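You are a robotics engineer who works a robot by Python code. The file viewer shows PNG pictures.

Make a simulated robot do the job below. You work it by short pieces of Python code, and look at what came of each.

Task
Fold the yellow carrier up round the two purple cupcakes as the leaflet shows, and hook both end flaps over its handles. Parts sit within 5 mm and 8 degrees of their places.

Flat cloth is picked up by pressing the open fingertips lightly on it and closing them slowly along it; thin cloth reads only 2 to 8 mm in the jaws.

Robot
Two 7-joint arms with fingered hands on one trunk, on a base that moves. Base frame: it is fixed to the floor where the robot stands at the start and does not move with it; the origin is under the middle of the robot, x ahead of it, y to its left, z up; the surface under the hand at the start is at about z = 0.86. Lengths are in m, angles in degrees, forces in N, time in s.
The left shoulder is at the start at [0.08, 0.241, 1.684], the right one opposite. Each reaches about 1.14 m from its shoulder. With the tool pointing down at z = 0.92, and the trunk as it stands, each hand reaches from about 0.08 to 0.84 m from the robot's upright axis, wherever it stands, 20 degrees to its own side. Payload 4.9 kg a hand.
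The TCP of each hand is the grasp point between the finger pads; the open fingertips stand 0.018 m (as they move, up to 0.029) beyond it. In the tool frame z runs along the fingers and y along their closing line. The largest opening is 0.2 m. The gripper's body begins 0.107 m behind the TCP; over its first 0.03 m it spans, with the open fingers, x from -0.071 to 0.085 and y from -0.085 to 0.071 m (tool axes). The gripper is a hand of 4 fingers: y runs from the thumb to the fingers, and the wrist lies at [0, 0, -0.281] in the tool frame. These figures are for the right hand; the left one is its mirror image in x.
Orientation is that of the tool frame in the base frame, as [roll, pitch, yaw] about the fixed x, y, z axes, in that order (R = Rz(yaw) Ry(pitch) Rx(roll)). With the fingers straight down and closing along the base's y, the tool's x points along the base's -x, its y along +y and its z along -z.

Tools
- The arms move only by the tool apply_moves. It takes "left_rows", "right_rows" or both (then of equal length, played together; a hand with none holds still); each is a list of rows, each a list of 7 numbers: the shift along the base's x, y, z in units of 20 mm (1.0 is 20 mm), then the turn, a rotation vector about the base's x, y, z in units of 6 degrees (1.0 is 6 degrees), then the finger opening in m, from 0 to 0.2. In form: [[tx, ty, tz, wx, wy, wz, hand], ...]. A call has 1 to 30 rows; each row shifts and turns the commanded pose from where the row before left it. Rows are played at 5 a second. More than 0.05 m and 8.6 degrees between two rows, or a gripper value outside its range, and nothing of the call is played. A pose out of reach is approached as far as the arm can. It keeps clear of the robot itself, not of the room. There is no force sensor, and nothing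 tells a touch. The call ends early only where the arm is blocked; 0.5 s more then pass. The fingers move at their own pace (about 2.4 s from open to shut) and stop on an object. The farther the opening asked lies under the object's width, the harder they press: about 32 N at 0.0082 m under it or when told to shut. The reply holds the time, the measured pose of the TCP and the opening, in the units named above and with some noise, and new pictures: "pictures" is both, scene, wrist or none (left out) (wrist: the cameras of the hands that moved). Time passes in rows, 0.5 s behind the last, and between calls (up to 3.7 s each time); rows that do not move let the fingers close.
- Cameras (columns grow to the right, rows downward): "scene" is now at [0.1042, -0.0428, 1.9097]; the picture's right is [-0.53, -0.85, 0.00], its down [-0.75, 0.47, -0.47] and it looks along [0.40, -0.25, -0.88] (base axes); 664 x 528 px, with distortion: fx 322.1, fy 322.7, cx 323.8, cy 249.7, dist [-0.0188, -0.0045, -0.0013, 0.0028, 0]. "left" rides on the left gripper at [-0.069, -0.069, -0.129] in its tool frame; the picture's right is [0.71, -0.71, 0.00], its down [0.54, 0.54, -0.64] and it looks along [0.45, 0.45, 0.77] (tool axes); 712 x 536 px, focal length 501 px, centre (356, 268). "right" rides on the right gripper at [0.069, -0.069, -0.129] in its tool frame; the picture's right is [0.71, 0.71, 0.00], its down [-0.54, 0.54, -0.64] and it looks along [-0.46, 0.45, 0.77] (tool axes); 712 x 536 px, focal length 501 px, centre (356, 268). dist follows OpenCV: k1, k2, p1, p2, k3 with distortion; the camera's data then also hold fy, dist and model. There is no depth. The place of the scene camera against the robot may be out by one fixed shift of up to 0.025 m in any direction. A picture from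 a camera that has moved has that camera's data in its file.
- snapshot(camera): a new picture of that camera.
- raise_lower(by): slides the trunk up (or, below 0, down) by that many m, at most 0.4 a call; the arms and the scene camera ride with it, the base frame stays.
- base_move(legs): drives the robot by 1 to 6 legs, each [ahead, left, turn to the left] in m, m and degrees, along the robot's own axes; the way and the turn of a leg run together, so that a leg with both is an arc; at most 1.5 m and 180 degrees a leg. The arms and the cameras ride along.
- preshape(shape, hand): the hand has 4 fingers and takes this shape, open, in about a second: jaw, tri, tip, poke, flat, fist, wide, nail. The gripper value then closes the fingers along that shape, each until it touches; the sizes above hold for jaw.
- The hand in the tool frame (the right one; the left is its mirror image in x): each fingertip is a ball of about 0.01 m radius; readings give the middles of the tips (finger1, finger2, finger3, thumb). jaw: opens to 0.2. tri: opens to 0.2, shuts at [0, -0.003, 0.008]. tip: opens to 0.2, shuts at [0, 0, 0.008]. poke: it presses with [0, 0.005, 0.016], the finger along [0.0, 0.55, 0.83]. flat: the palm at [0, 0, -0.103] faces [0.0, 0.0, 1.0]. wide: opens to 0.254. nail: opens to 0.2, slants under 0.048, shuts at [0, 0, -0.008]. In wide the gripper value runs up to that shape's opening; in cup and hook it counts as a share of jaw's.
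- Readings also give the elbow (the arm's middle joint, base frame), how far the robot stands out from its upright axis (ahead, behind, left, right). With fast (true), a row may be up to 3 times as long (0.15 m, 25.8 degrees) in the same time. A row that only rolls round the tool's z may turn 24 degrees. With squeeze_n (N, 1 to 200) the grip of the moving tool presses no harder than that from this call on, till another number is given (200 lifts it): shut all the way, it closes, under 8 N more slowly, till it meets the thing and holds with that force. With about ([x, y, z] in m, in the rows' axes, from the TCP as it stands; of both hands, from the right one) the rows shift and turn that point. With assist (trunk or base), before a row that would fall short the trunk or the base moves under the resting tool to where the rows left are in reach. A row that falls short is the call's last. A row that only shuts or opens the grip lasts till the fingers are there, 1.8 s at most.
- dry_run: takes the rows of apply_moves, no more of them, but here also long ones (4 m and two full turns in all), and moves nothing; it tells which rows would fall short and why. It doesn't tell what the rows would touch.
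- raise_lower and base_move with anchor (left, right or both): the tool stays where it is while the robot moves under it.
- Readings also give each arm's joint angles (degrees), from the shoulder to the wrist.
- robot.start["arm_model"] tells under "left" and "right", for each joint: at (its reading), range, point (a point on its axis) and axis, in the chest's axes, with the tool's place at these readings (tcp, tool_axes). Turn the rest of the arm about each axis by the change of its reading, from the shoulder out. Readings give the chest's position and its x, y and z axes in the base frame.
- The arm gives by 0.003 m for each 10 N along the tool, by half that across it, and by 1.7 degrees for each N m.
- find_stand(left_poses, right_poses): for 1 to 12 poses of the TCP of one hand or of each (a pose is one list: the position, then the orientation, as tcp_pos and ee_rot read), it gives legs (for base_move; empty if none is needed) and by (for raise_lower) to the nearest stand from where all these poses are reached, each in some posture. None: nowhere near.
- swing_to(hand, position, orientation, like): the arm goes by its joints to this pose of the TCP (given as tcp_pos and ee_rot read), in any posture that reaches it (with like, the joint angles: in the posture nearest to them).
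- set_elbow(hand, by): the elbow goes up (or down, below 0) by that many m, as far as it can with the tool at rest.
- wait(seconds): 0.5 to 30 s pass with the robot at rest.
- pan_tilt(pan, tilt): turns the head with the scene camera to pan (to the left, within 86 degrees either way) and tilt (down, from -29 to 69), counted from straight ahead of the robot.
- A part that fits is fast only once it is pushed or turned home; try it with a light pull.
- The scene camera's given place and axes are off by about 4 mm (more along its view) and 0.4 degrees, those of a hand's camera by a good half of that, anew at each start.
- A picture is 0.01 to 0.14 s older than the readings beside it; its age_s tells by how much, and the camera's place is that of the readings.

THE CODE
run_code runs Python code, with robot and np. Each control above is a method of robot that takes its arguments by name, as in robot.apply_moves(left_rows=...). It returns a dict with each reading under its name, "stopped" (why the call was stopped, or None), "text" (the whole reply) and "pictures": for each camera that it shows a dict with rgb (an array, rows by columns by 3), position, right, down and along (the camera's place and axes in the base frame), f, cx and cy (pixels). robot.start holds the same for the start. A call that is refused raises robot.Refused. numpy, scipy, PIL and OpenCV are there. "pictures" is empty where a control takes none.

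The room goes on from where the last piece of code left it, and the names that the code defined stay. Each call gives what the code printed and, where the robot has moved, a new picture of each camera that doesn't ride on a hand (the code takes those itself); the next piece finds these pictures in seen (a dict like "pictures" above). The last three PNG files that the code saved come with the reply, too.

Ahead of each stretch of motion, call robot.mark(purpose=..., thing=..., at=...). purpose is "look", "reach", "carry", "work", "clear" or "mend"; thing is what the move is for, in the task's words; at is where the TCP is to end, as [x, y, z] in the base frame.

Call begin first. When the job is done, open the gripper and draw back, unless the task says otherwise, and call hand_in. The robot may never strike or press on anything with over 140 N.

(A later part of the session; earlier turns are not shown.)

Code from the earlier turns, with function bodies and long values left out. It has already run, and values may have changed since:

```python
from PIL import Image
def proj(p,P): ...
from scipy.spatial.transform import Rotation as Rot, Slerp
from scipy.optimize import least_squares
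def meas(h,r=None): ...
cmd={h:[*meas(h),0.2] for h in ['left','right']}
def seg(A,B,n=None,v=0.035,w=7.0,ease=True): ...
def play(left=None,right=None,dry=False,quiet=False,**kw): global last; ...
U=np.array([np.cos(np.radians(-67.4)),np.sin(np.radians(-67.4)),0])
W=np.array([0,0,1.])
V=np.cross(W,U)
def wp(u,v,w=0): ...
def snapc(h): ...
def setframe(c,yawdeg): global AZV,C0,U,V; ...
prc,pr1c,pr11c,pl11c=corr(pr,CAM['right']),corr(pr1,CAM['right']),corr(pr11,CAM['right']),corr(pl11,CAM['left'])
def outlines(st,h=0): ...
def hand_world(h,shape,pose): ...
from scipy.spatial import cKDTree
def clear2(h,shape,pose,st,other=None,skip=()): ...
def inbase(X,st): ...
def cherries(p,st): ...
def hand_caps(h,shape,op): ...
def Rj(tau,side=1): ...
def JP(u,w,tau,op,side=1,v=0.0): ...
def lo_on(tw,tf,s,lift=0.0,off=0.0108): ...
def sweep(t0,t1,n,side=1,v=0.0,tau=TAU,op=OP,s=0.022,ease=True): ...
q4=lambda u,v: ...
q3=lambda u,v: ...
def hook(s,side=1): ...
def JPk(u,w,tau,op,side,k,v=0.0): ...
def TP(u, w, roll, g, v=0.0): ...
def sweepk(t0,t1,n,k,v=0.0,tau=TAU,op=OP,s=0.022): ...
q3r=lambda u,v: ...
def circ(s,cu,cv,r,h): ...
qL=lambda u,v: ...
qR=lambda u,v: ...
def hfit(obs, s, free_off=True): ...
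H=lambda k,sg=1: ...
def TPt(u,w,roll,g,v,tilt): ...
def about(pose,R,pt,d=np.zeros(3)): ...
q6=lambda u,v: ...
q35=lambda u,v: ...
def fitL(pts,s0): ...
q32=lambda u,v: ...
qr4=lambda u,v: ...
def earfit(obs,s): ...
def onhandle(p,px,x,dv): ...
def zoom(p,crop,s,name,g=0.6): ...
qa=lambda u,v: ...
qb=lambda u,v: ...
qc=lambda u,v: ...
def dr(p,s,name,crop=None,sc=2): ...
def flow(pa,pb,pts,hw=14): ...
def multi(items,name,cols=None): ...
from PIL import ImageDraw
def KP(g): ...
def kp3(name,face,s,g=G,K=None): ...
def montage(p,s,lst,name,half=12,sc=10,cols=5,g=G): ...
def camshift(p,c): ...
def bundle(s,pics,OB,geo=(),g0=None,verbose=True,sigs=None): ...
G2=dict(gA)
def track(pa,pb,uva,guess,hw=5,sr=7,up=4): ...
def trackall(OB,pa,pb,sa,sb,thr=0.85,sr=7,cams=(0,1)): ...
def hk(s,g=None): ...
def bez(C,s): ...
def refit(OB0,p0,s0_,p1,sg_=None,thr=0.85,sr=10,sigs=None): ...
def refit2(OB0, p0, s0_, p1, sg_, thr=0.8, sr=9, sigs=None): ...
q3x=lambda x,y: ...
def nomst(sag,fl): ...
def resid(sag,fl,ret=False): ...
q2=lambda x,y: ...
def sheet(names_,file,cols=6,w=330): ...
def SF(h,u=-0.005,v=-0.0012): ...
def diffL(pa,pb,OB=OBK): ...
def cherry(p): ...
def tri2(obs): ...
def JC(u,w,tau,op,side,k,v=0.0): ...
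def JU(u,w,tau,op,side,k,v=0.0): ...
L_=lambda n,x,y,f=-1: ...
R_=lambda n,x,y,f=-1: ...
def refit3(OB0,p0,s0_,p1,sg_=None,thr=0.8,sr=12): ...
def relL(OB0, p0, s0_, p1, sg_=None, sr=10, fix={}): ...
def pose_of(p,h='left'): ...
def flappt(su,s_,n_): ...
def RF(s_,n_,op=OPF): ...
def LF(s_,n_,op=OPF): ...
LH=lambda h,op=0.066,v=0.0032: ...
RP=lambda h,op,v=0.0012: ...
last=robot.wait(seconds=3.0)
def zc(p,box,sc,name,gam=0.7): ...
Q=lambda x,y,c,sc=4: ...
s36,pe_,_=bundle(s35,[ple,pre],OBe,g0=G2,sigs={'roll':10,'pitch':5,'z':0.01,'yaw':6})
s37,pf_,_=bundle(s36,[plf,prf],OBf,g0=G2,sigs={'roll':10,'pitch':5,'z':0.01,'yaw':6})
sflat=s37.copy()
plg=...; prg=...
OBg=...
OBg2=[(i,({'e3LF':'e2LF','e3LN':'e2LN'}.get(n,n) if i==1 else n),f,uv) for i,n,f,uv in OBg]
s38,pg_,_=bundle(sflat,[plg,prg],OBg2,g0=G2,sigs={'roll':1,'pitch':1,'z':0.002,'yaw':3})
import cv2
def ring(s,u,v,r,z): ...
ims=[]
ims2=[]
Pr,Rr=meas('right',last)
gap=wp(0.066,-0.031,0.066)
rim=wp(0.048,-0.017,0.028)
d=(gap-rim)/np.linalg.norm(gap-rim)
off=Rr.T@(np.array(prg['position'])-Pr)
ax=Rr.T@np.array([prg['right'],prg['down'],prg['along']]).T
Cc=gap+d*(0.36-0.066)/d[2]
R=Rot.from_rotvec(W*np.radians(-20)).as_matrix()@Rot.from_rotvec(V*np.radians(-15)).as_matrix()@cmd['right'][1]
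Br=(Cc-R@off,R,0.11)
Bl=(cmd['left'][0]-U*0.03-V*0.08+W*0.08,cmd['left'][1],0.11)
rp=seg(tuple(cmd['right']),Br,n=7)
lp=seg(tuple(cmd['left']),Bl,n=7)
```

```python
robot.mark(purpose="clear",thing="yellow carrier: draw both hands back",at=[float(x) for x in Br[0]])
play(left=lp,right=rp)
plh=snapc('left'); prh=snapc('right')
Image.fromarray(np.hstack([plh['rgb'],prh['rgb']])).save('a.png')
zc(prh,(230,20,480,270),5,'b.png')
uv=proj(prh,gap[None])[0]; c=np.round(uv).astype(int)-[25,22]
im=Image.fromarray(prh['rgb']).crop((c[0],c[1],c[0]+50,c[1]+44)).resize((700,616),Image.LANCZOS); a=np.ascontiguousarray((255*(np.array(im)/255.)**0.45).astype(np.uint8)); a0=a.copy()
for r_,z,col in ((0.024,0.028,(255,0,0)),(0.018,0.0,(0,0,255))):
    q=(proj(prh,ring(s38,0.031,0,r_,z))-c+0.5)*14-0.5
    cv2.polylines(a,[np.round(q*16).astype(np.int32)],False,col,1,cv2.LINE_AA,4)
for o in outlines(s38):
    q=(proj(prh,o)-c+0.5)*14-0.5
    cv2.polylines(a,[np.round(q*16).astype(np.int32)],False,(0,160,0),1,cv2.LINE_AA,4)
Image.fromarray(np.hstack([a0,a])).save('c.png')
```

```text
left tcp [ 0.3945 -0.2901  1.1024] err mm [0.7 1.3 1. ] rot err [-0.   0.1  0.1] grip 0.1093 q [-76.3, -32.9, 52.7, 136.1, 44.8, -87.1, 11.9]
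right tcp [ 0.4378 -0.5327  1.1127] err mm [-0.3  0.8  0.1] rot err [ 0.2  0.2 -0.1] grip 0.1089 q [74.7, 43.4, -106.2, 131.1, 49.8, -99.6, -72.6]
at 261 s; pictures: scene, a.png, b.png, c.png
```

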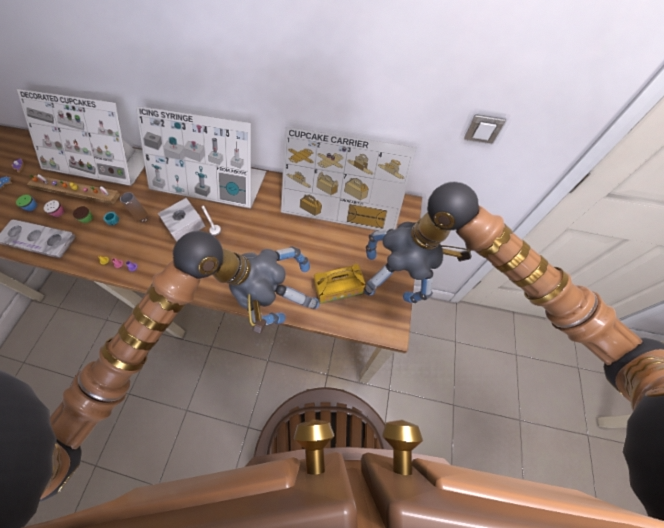

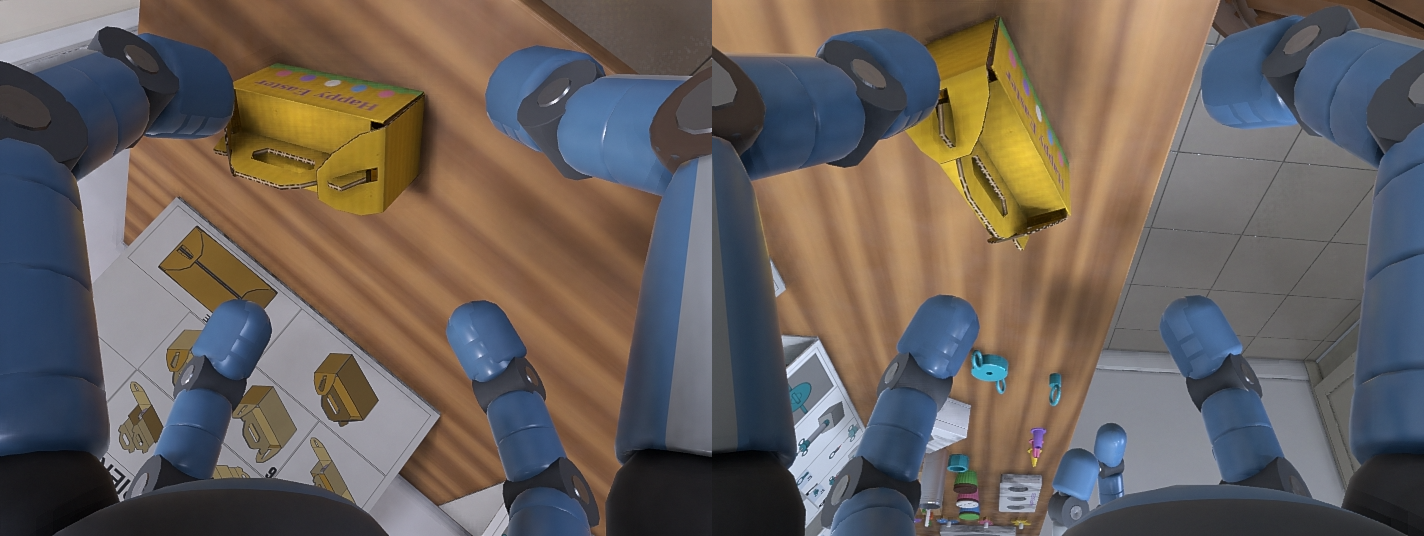

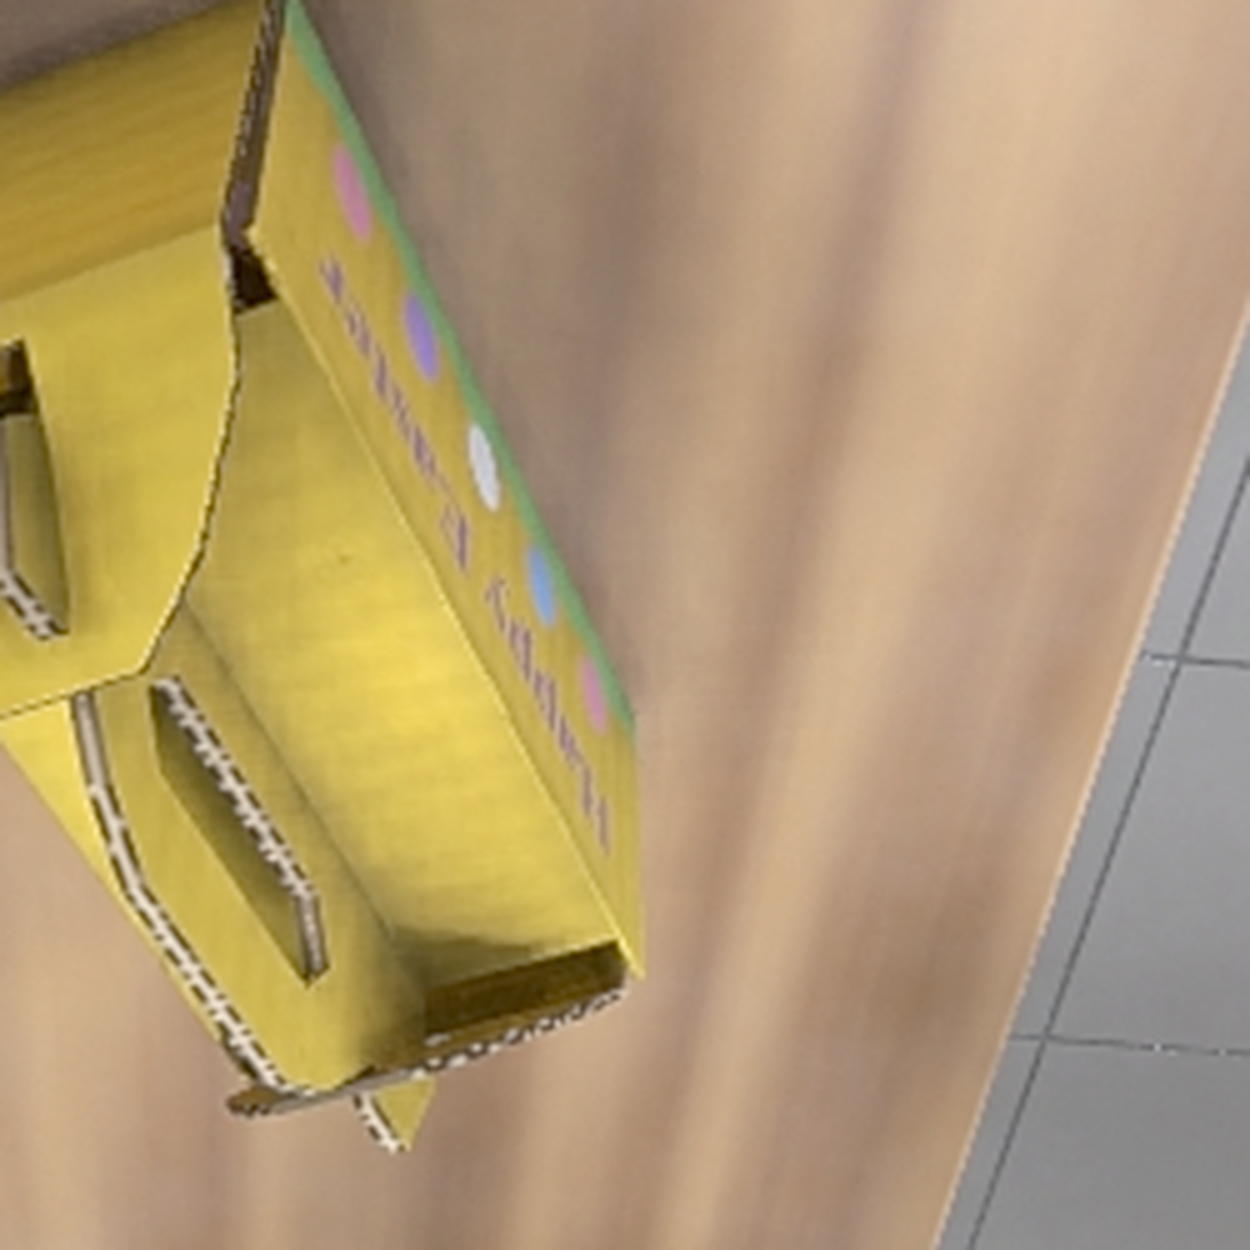

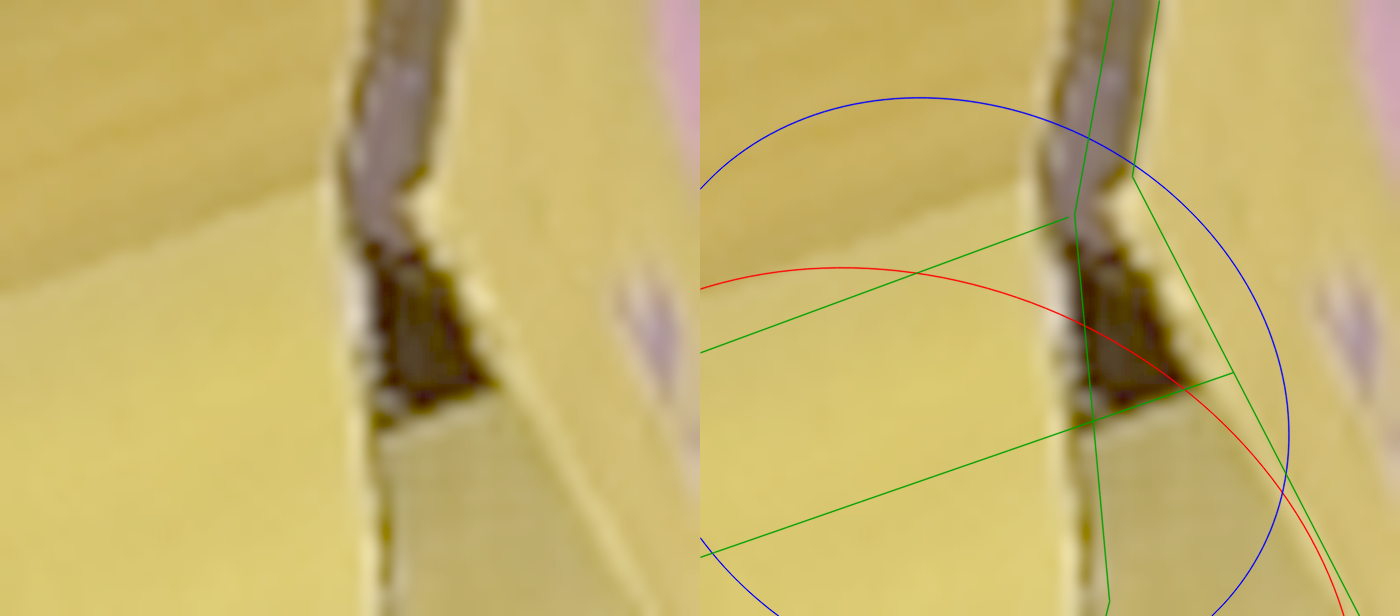

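```python
def tile(names,name,cols=4,sc=0.5):
    ims=[]
    for n in names:
        im=Image.fromarray(globals()[n]['rgb']).resize((356,268),Image.LANCZOS); d_=ImageDraw.Draw(im); d_.text((3,3),n,fill=(255,0,0)); ims.append(np.array(im))
    while len(ims)%cols: ims.append(np.zeros_like(ims[0]))
    Image.fromarray(np.vstack([np.hstack(ims[i:i+cols]) for i in range(0,len(ims),cols)])).save(name)
tile(['pl','pr','pl1','pr1','pl2','pl5','pl11','pr11','pl13','pr13','pl15','pr15','pl17','pr17','pl20','pr20'],'a.png')
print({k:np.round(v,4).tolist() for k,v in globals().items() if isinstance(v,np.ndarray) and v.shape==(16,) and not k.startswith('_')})
```

```text
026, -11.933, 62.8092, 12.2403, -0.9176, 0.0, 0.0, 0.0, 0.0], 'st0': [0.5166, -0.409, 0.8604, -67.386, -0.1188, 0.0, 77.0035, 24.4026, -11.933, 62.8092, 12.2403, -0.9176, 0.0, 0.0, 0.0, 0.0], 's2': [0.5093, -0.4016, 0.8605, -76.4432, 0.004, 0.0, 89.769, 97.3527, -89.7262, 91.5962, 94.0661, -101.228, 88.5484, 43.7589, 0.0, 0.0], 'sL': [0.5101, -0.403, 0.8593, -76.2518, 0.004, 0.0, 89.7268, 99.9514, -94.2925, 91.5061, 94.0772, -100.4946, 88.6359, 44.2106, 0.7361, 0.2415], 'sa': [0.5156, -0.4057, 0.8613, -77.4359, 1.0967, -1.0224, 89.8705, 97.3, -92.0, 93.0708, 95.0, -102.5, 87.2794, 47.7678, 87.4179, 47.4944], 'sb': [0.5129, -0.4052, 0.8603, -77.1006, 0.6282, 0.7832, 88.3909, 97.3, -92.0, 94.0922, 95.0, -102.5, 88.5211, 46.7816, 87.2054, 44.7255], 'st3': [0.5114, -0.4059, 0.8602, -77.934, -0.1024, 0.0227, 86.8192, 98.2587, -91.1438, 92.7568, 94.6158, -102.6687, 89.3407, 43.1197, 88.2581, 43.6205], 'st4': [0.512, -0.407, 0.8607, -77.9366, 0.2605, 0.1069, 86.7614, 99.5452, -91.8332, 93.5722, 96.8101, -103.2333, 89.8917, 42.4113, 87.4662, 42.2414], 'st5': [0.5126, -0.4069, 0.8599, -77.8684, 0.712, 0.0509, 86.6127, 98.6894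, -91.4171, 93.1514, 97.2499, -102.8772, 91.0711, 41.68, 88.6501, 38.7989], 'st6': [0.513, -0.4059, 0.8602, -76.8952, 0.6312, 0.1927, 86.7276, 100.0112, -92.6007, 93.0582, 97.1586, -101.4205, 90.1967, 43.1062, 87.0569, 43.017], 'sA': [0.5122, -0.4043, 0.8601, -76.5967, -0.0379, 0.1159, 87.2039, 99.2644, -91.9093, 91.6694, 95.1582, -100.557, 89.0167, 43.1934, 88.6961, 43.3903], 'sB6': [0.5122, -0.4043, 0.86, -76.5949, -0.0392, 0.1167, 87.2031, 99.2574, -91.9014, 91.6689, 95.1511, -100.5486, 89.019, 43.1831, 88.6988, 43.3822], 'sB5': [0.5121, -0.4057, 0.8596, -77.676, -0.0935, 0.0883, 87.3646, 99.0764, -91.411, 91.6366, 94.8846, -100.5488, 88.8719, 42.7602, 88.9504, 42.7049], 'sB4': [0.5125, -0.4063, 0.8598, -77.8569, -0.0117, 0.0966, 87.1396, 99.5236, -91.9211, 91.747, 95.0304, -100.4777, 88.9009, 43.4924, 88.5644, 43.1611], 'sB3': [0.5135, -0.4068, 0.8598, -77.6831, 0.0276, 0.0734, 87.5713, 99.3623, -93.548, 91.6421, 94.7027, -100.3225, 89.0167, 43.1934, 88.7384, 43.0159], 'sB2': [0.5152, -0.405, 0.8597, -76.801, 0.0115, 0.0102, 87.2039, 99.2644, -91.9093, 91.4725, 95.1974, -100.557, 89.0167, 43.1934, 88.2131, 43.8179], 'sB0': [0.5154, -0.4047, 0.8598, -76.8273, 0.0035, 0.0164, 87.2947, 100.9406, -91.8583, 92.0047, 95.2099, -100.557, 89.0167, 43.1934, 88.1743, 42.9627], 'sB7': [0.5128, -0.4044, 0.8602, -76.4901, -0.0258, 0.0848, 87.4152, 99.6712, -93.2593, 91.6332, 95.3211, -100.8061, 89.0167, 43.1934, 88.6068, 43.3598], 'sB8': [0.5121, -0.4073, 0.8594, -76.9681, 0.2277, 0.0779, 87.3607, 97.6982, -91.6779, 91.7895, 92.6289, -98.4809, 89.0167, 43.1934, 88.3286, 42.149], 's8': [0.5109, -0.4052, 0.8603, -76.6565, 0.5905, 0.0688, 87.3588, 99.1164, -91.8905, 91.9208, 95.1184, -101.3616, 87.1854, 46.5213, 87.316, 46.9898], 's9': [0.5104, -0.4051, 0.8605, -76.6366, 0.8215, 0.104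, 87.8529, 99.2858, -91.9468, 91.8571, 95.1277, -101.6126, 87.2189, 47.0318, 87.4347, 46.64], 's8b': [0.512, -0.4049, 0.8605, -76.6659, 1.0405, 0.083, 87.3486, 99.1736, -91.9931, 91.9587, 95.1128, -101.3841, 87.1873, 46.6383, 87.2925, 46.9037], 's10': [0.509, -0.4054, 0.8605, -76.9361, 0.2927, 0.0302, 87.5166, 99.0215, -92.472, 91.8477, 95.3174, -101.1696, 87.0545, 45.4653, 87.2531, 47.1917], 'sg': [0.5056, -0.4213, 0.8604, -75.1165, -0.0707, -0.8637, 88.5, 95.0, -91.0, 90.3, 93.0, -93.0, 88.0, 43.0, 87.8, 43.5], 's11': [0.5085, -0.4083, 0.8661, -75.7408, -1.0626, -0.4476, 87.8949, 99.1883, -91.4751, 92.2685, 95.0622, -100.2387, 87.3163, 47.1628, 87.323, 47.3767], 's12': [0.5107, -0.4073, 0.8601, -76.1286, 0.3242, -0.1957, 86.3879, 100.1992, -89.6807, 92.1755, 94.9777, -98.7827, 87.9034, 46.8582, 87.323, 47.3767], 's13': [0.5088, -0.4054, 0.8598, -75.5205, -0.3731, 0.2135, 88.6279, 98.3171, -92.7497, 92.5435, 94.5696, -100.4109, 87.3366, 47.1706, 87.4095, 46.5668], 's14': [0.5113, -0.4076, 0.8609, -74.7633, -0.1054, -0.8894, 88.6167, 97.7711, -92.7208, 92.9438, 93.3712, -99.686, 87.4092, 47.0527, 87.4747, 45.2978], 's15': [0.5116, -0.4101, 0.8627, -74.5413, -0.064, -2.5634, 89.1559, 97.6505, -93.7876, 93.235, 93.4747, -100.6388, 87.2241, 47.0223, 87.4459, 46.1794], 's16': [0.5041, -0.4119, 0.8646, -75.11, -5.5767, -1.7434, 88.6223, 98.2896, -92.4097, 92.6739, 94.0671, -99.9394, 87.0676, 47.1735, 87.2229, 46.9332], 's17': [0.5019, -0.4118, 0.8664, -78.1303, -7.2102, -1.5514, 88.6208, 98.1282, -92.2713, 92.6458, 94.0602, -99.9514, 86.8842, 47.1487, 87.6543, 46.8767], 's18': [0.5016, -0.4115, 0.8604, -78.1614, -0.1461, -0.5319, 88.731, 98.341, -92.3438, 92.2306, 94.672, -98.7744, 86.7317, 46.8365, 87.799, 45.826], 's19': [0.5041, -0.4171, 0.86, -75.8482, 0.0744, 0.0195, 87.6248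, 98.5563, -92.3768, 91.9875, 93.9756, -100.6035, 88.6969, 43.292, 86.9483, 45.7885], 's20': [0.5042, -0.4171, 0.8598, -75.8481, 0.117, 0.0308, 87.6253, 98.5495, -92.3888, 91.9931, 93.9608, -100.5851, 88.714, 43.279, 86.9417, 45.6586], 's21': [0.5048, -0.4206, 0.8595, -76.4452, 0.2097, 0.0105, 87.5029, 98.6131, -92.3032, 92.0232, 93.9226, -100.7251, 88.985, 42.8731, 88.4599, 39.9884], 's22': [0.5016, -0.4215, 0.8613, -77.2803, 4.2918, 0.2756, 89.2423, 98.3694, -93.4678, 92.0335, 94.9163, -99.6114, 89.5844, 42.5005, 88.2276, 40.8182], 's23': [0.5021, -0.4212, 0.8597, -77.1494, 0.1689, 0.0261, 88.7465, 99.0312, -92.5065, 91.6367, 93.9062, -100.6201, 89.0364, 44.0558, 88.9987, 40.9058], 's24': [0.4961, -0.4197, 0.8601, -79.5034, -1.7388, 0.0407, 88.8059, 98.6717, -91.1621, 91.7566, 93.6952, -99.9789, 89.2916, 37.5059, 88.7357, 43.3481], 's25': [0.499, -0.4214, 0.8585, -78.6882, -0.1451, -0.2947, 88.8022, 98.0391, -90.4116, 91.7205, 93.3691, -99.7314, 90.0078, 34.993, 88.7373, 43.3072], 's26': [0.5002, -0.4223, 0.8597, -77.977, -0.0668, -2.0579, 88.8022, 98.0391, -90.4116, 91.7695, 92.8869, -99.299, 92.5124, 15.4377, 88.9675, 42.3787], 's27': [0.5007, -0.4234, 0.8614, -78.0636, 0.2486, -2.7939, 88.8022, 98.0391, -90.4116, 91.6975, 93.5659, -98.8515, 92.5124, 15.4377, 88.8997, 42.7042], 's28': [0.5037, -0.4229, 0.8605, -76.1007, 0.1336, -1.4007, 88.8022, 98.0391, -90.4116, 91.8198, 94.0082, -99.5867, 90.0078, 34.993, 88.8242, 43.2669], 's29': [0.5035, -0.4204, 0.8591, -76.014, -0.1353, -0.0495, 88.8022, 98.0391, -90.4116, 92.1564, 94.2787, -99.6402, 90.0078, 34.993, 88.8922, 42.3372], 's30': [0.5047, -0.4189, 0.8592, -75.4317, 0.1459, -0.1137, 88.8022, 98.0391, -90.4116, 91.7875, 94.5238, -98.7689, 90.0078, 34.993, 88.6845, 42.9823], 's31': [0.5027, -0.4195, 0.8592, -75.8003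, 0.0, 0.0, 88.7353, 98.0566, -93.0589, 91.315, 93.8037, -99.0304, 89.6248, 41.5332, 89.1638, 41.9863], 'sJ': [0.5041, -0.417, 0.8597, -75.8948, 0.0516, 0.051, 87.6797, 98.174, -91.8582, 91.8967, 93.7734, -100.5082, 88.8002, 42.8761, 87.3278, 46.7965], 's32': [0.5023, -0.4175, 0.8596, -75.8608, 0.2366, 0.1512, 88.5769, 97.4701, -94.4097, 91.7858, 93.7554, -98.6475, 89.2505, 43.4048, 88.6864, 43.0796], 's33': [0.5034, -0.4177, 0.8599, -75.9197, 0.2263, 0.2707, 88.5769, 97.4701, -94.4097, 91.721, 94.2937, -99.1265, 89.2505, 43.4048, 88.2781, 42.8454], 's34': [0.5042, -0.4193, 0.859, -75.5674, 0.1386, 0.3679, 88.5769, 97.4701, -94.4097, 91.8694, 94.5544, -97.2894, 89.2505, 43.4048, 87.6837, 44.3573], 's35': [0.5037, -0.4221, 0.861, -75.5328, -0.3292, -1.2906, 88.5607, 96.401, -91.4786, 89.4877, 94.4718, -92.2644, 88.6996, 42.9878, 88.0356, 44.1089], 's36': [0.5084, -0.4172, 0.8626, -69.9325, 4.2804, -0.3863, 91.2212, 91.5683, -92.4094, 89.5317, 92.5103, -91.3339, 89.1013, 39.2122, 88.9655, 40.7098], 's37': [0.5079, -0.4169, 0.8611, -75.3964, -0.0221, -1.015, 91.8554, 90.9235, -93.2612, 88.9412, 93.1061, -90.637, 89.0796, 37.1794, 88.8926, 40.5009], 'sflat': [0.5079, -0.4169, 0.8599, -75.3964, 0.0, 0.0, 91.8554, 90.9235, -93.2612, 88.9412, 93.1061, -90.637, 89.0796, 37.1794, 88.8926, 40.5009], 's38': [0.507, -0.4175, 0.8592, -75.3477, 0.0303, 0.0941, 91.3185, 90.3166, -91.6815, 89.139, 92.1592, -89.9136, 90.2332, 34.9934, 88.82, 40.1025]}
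at 261 s; pictures: a.png
```

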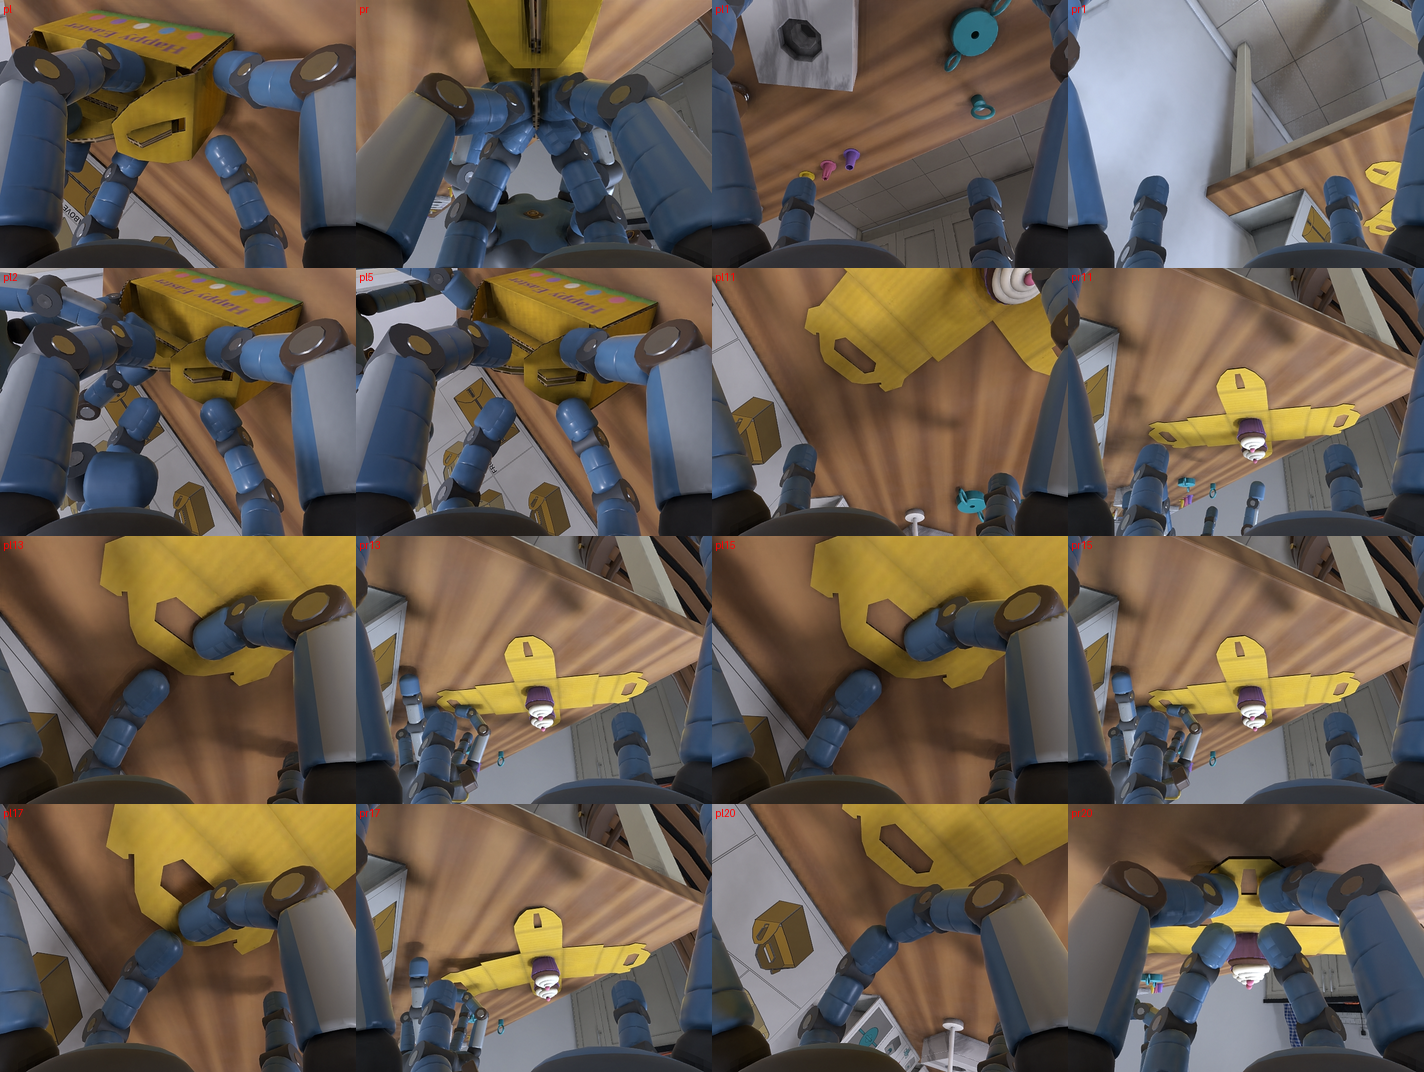

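```python
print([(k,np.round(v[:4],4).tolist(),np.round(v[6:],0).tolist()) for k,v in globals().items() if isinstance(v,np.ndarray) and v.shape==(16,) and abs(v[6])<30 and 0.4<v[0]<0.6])
zc(pr11c,(260,170,460,410),5,'a.png',gam=0.7)
zc(plh,(200,50,440,230),6,'b.png',gam=0.6)
```

```text
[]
at 261 s; pictures: a.png, b.png
```

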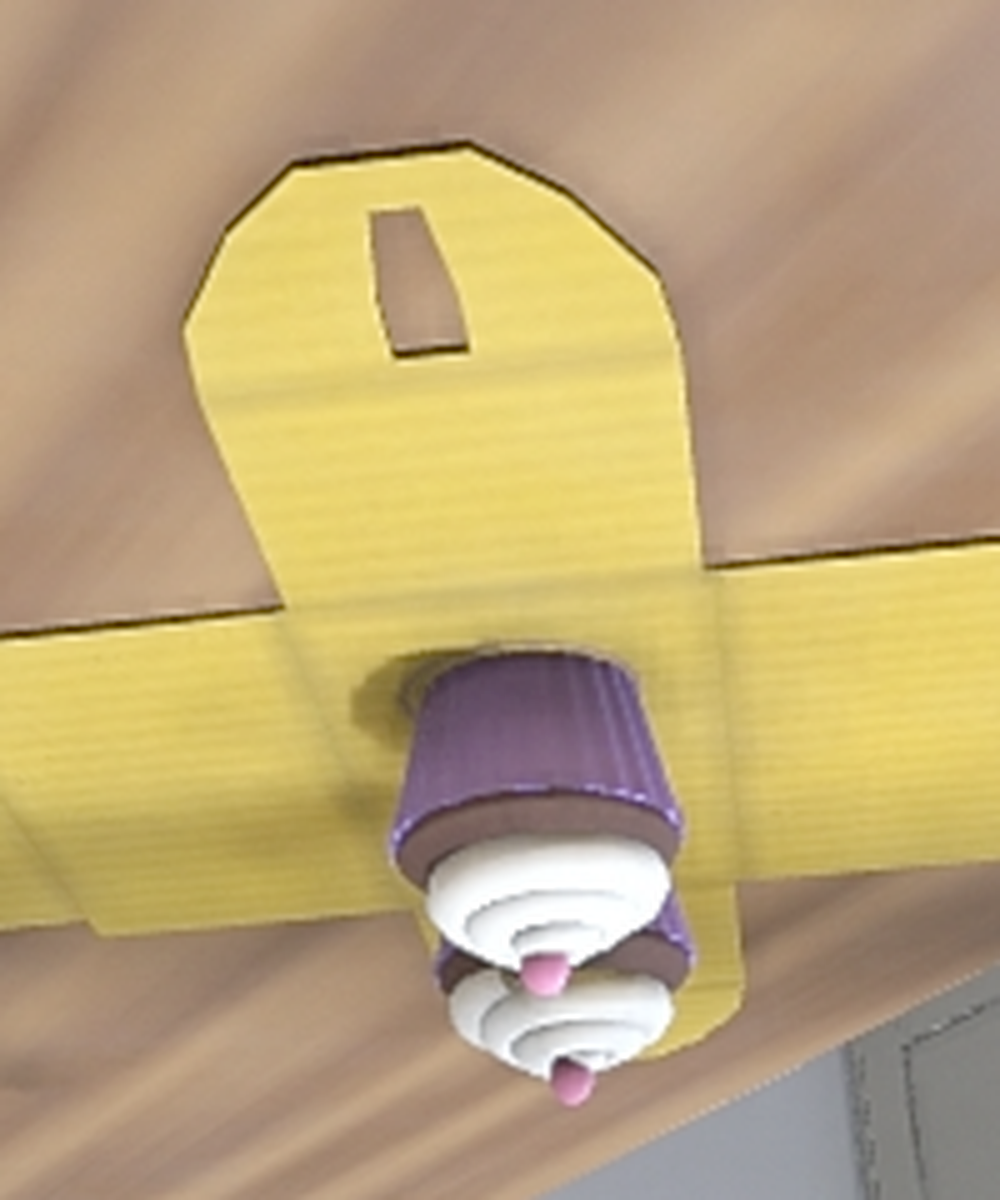

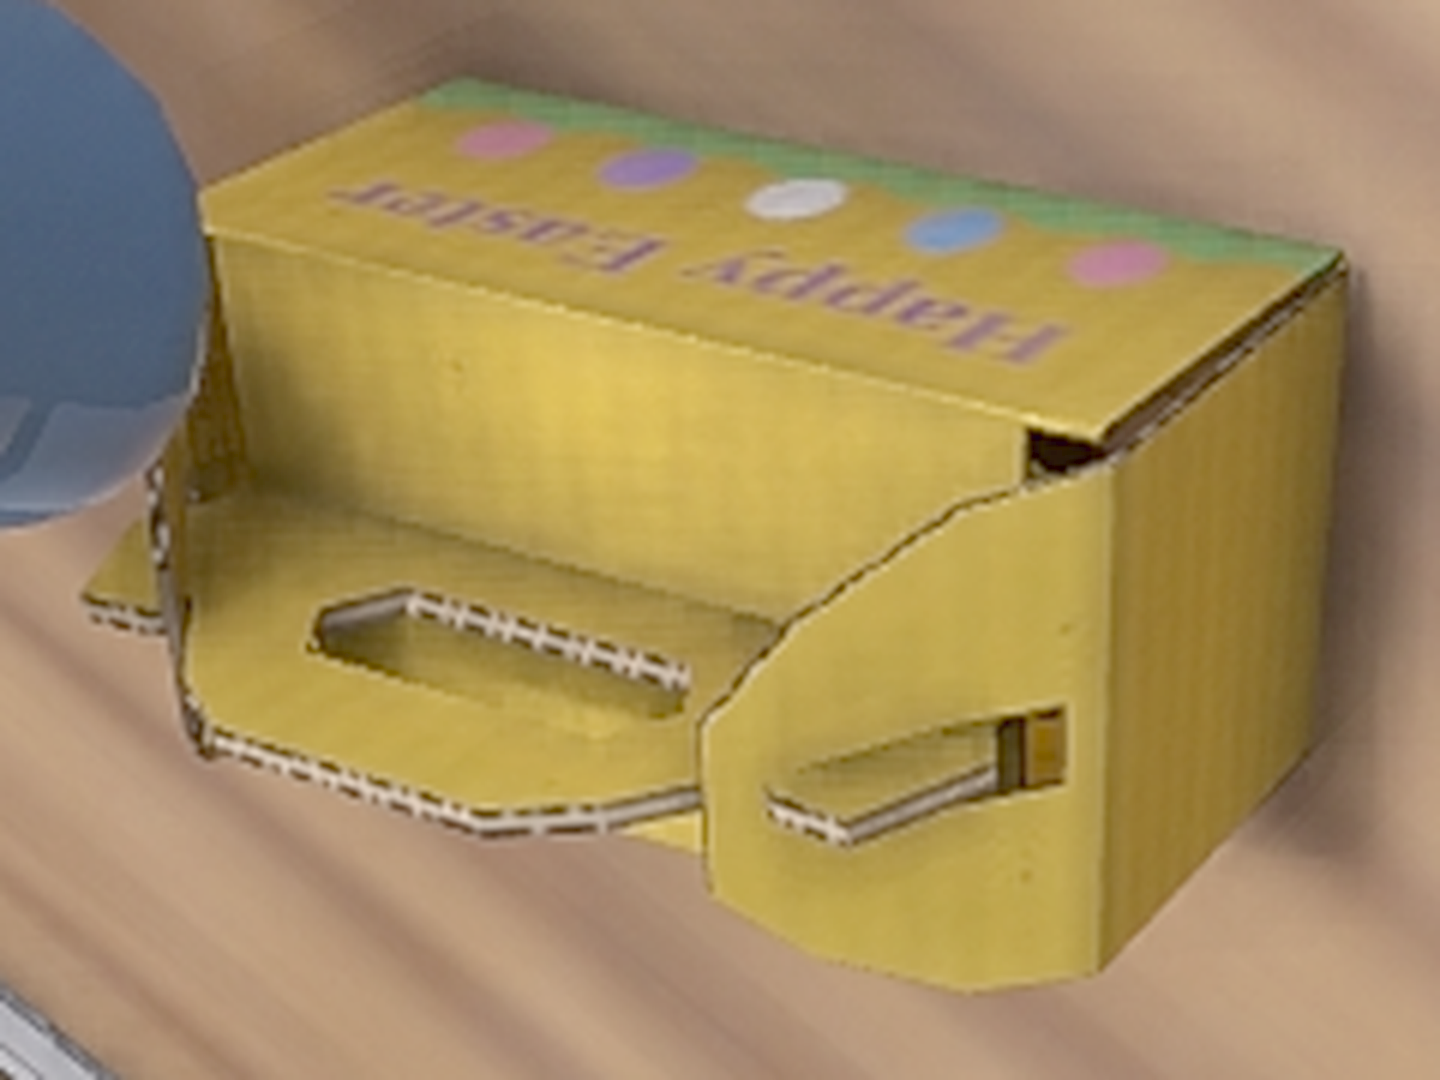

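```python
A_=(260,170)
pts=[('f3RF',293,168),('f3RN',468,149),('f2RF',228,235),('f2RN',565,194),('f1RF',184,330),('f1RN',660,280),('s3RF',370,212),('s3RN',421,207),('s1RF',396,359),('s1RN',468,352),('b0RF',283,612),('b0RN',705,572),('w1LF',98,938)]
K=KP(G2)
def fl(x): s=np.zeros(16); s[:4]=[x[0],x[1],0.8597,x[2]]; return s
def f(x):
    p=camshift(pr11c,np.r_[x[3:6]*0.0015,x[6:9]*0.005])
    return np.r_[np.concatenate([proj(p,kp3(n,1,fl(x),G2,K))[0]-Q(a,b,A_,5) for n,a,b in pts[:-1]])/0.5,x[3:]]
o=least_squares(f,np.r_[0.515,-0.41,-70,np.zeros(6)],loss='soft_l1'); print(o.x.round(4),np.sqrt(np.mean(o.fun[:24]**2))*0.5)
sF=fl(o.x); pF=camshift(pr11c,np.r_[o.x[3:6]*0.0015,o.x[6:9]*0.005])
def ringfit(p,s,pix,z,x0,fixr=None):
    def g(x):
        uv=proj(p,ring(s,x[0],x[1],fixr or x[2],z))
        from scipy.interpolate import interp1d
        uv=interp1d(np.arange(200),uv,axis=0)(np.linspace(0,199,4000))
        return cKDTree(uv).query(pix)[0]
    o=least_squares(g,x0,x_scale=0.001,diff_step=None,method='trf',jac='3-point'); return (o.x*1000).round(1),o.fun.round(2)
im=Image.fromarray(pr11c['rgb']).crop((325,285,410,400)).resize((850,1150),Image.LANCZOS); a=np.ascontiguousarray((255*(np.array(im)/255.)**0.7).astype(np.uint8)); a0=a.copy()
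for r_,z,col in ((0.024,0.028,(255,0,0)),(0.018,0.0,(0,0,255)),(0.020,0.0,(0,160,0))):
    q=(proj(pF,ring(sF,0.031,0,r_,z))-[325,285]+0.5)*10-0.5
    cv2.polylines(a,[np.round(q*16).astype(np.int32)],False,col,1,cv2.LINE_AA,4)
Image.fromarray(np.hstack([a0,a])).save('a.png')
```

```text
[  0.5164  -0.4087 -67.4396   0.       0.      -0.0966   0.0233  -0.0361  -0.    ] 0.35265937374420886
at 261 s; pictures: a.png
```

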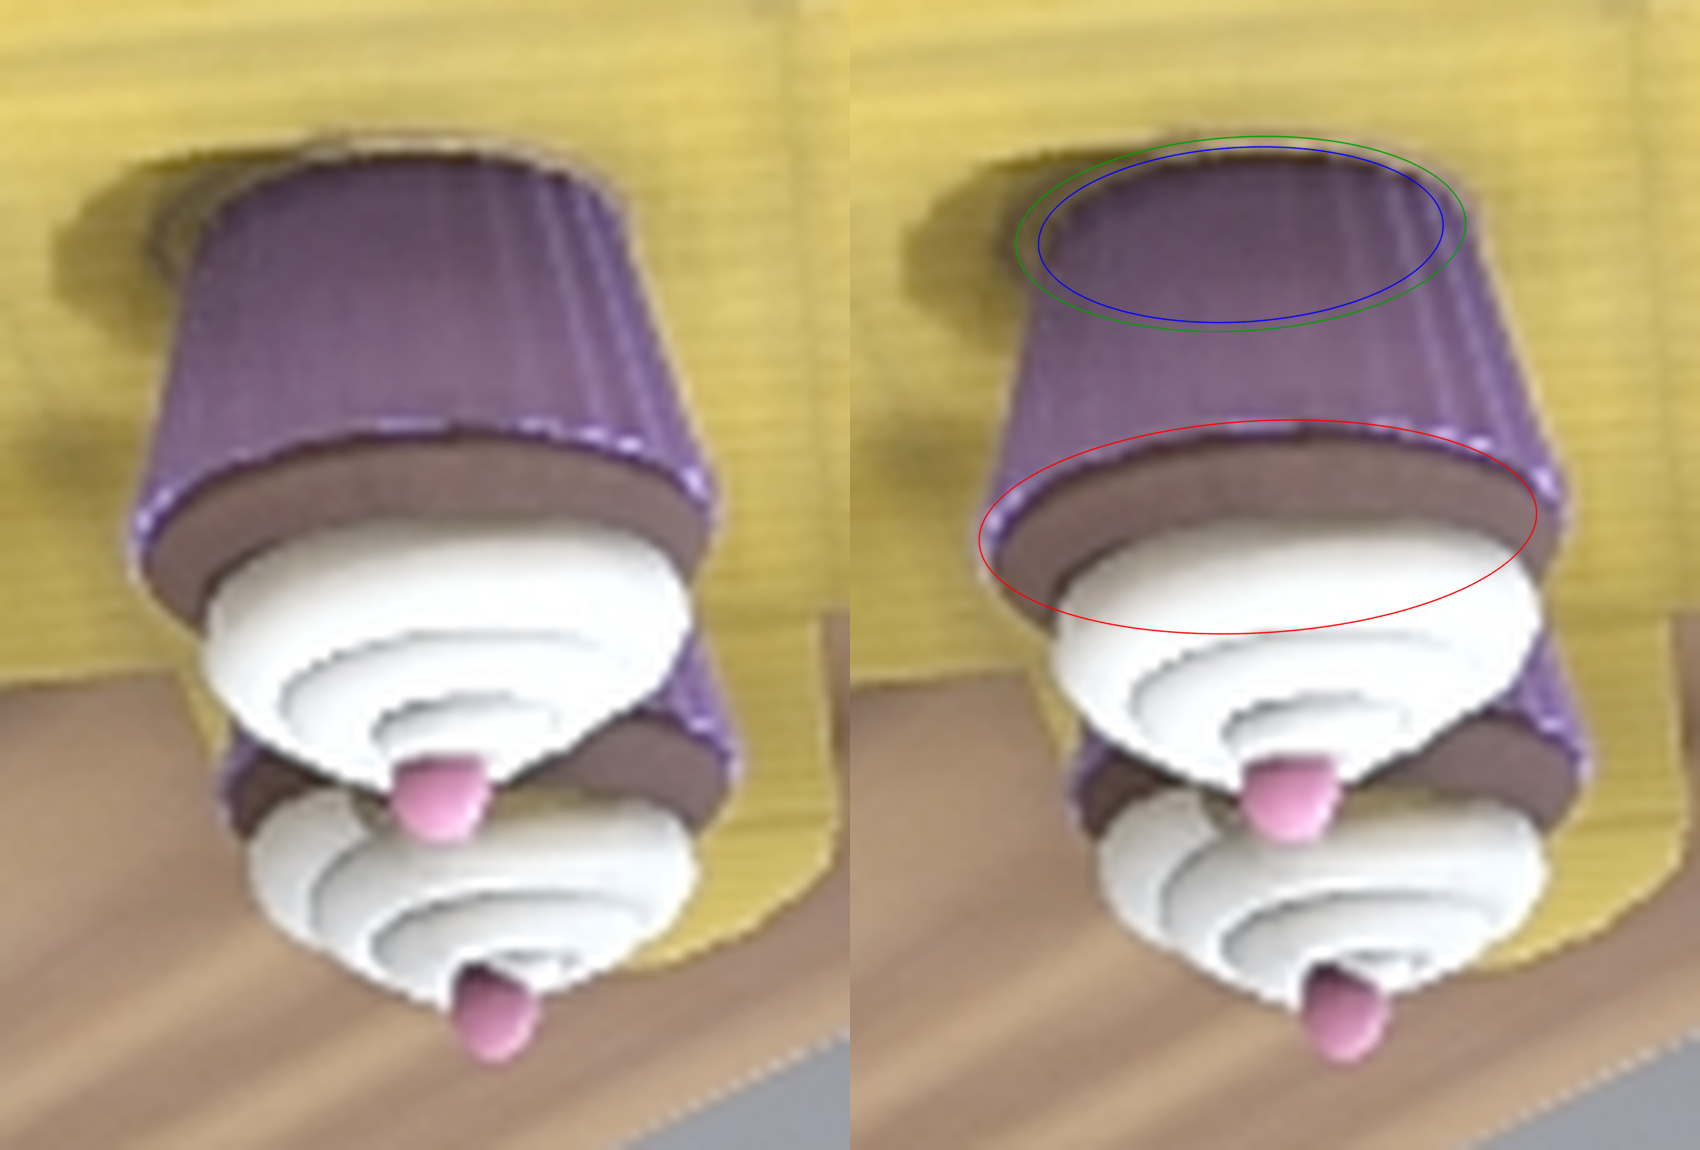

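Request:
hand_in()

```text
Handed in.
```

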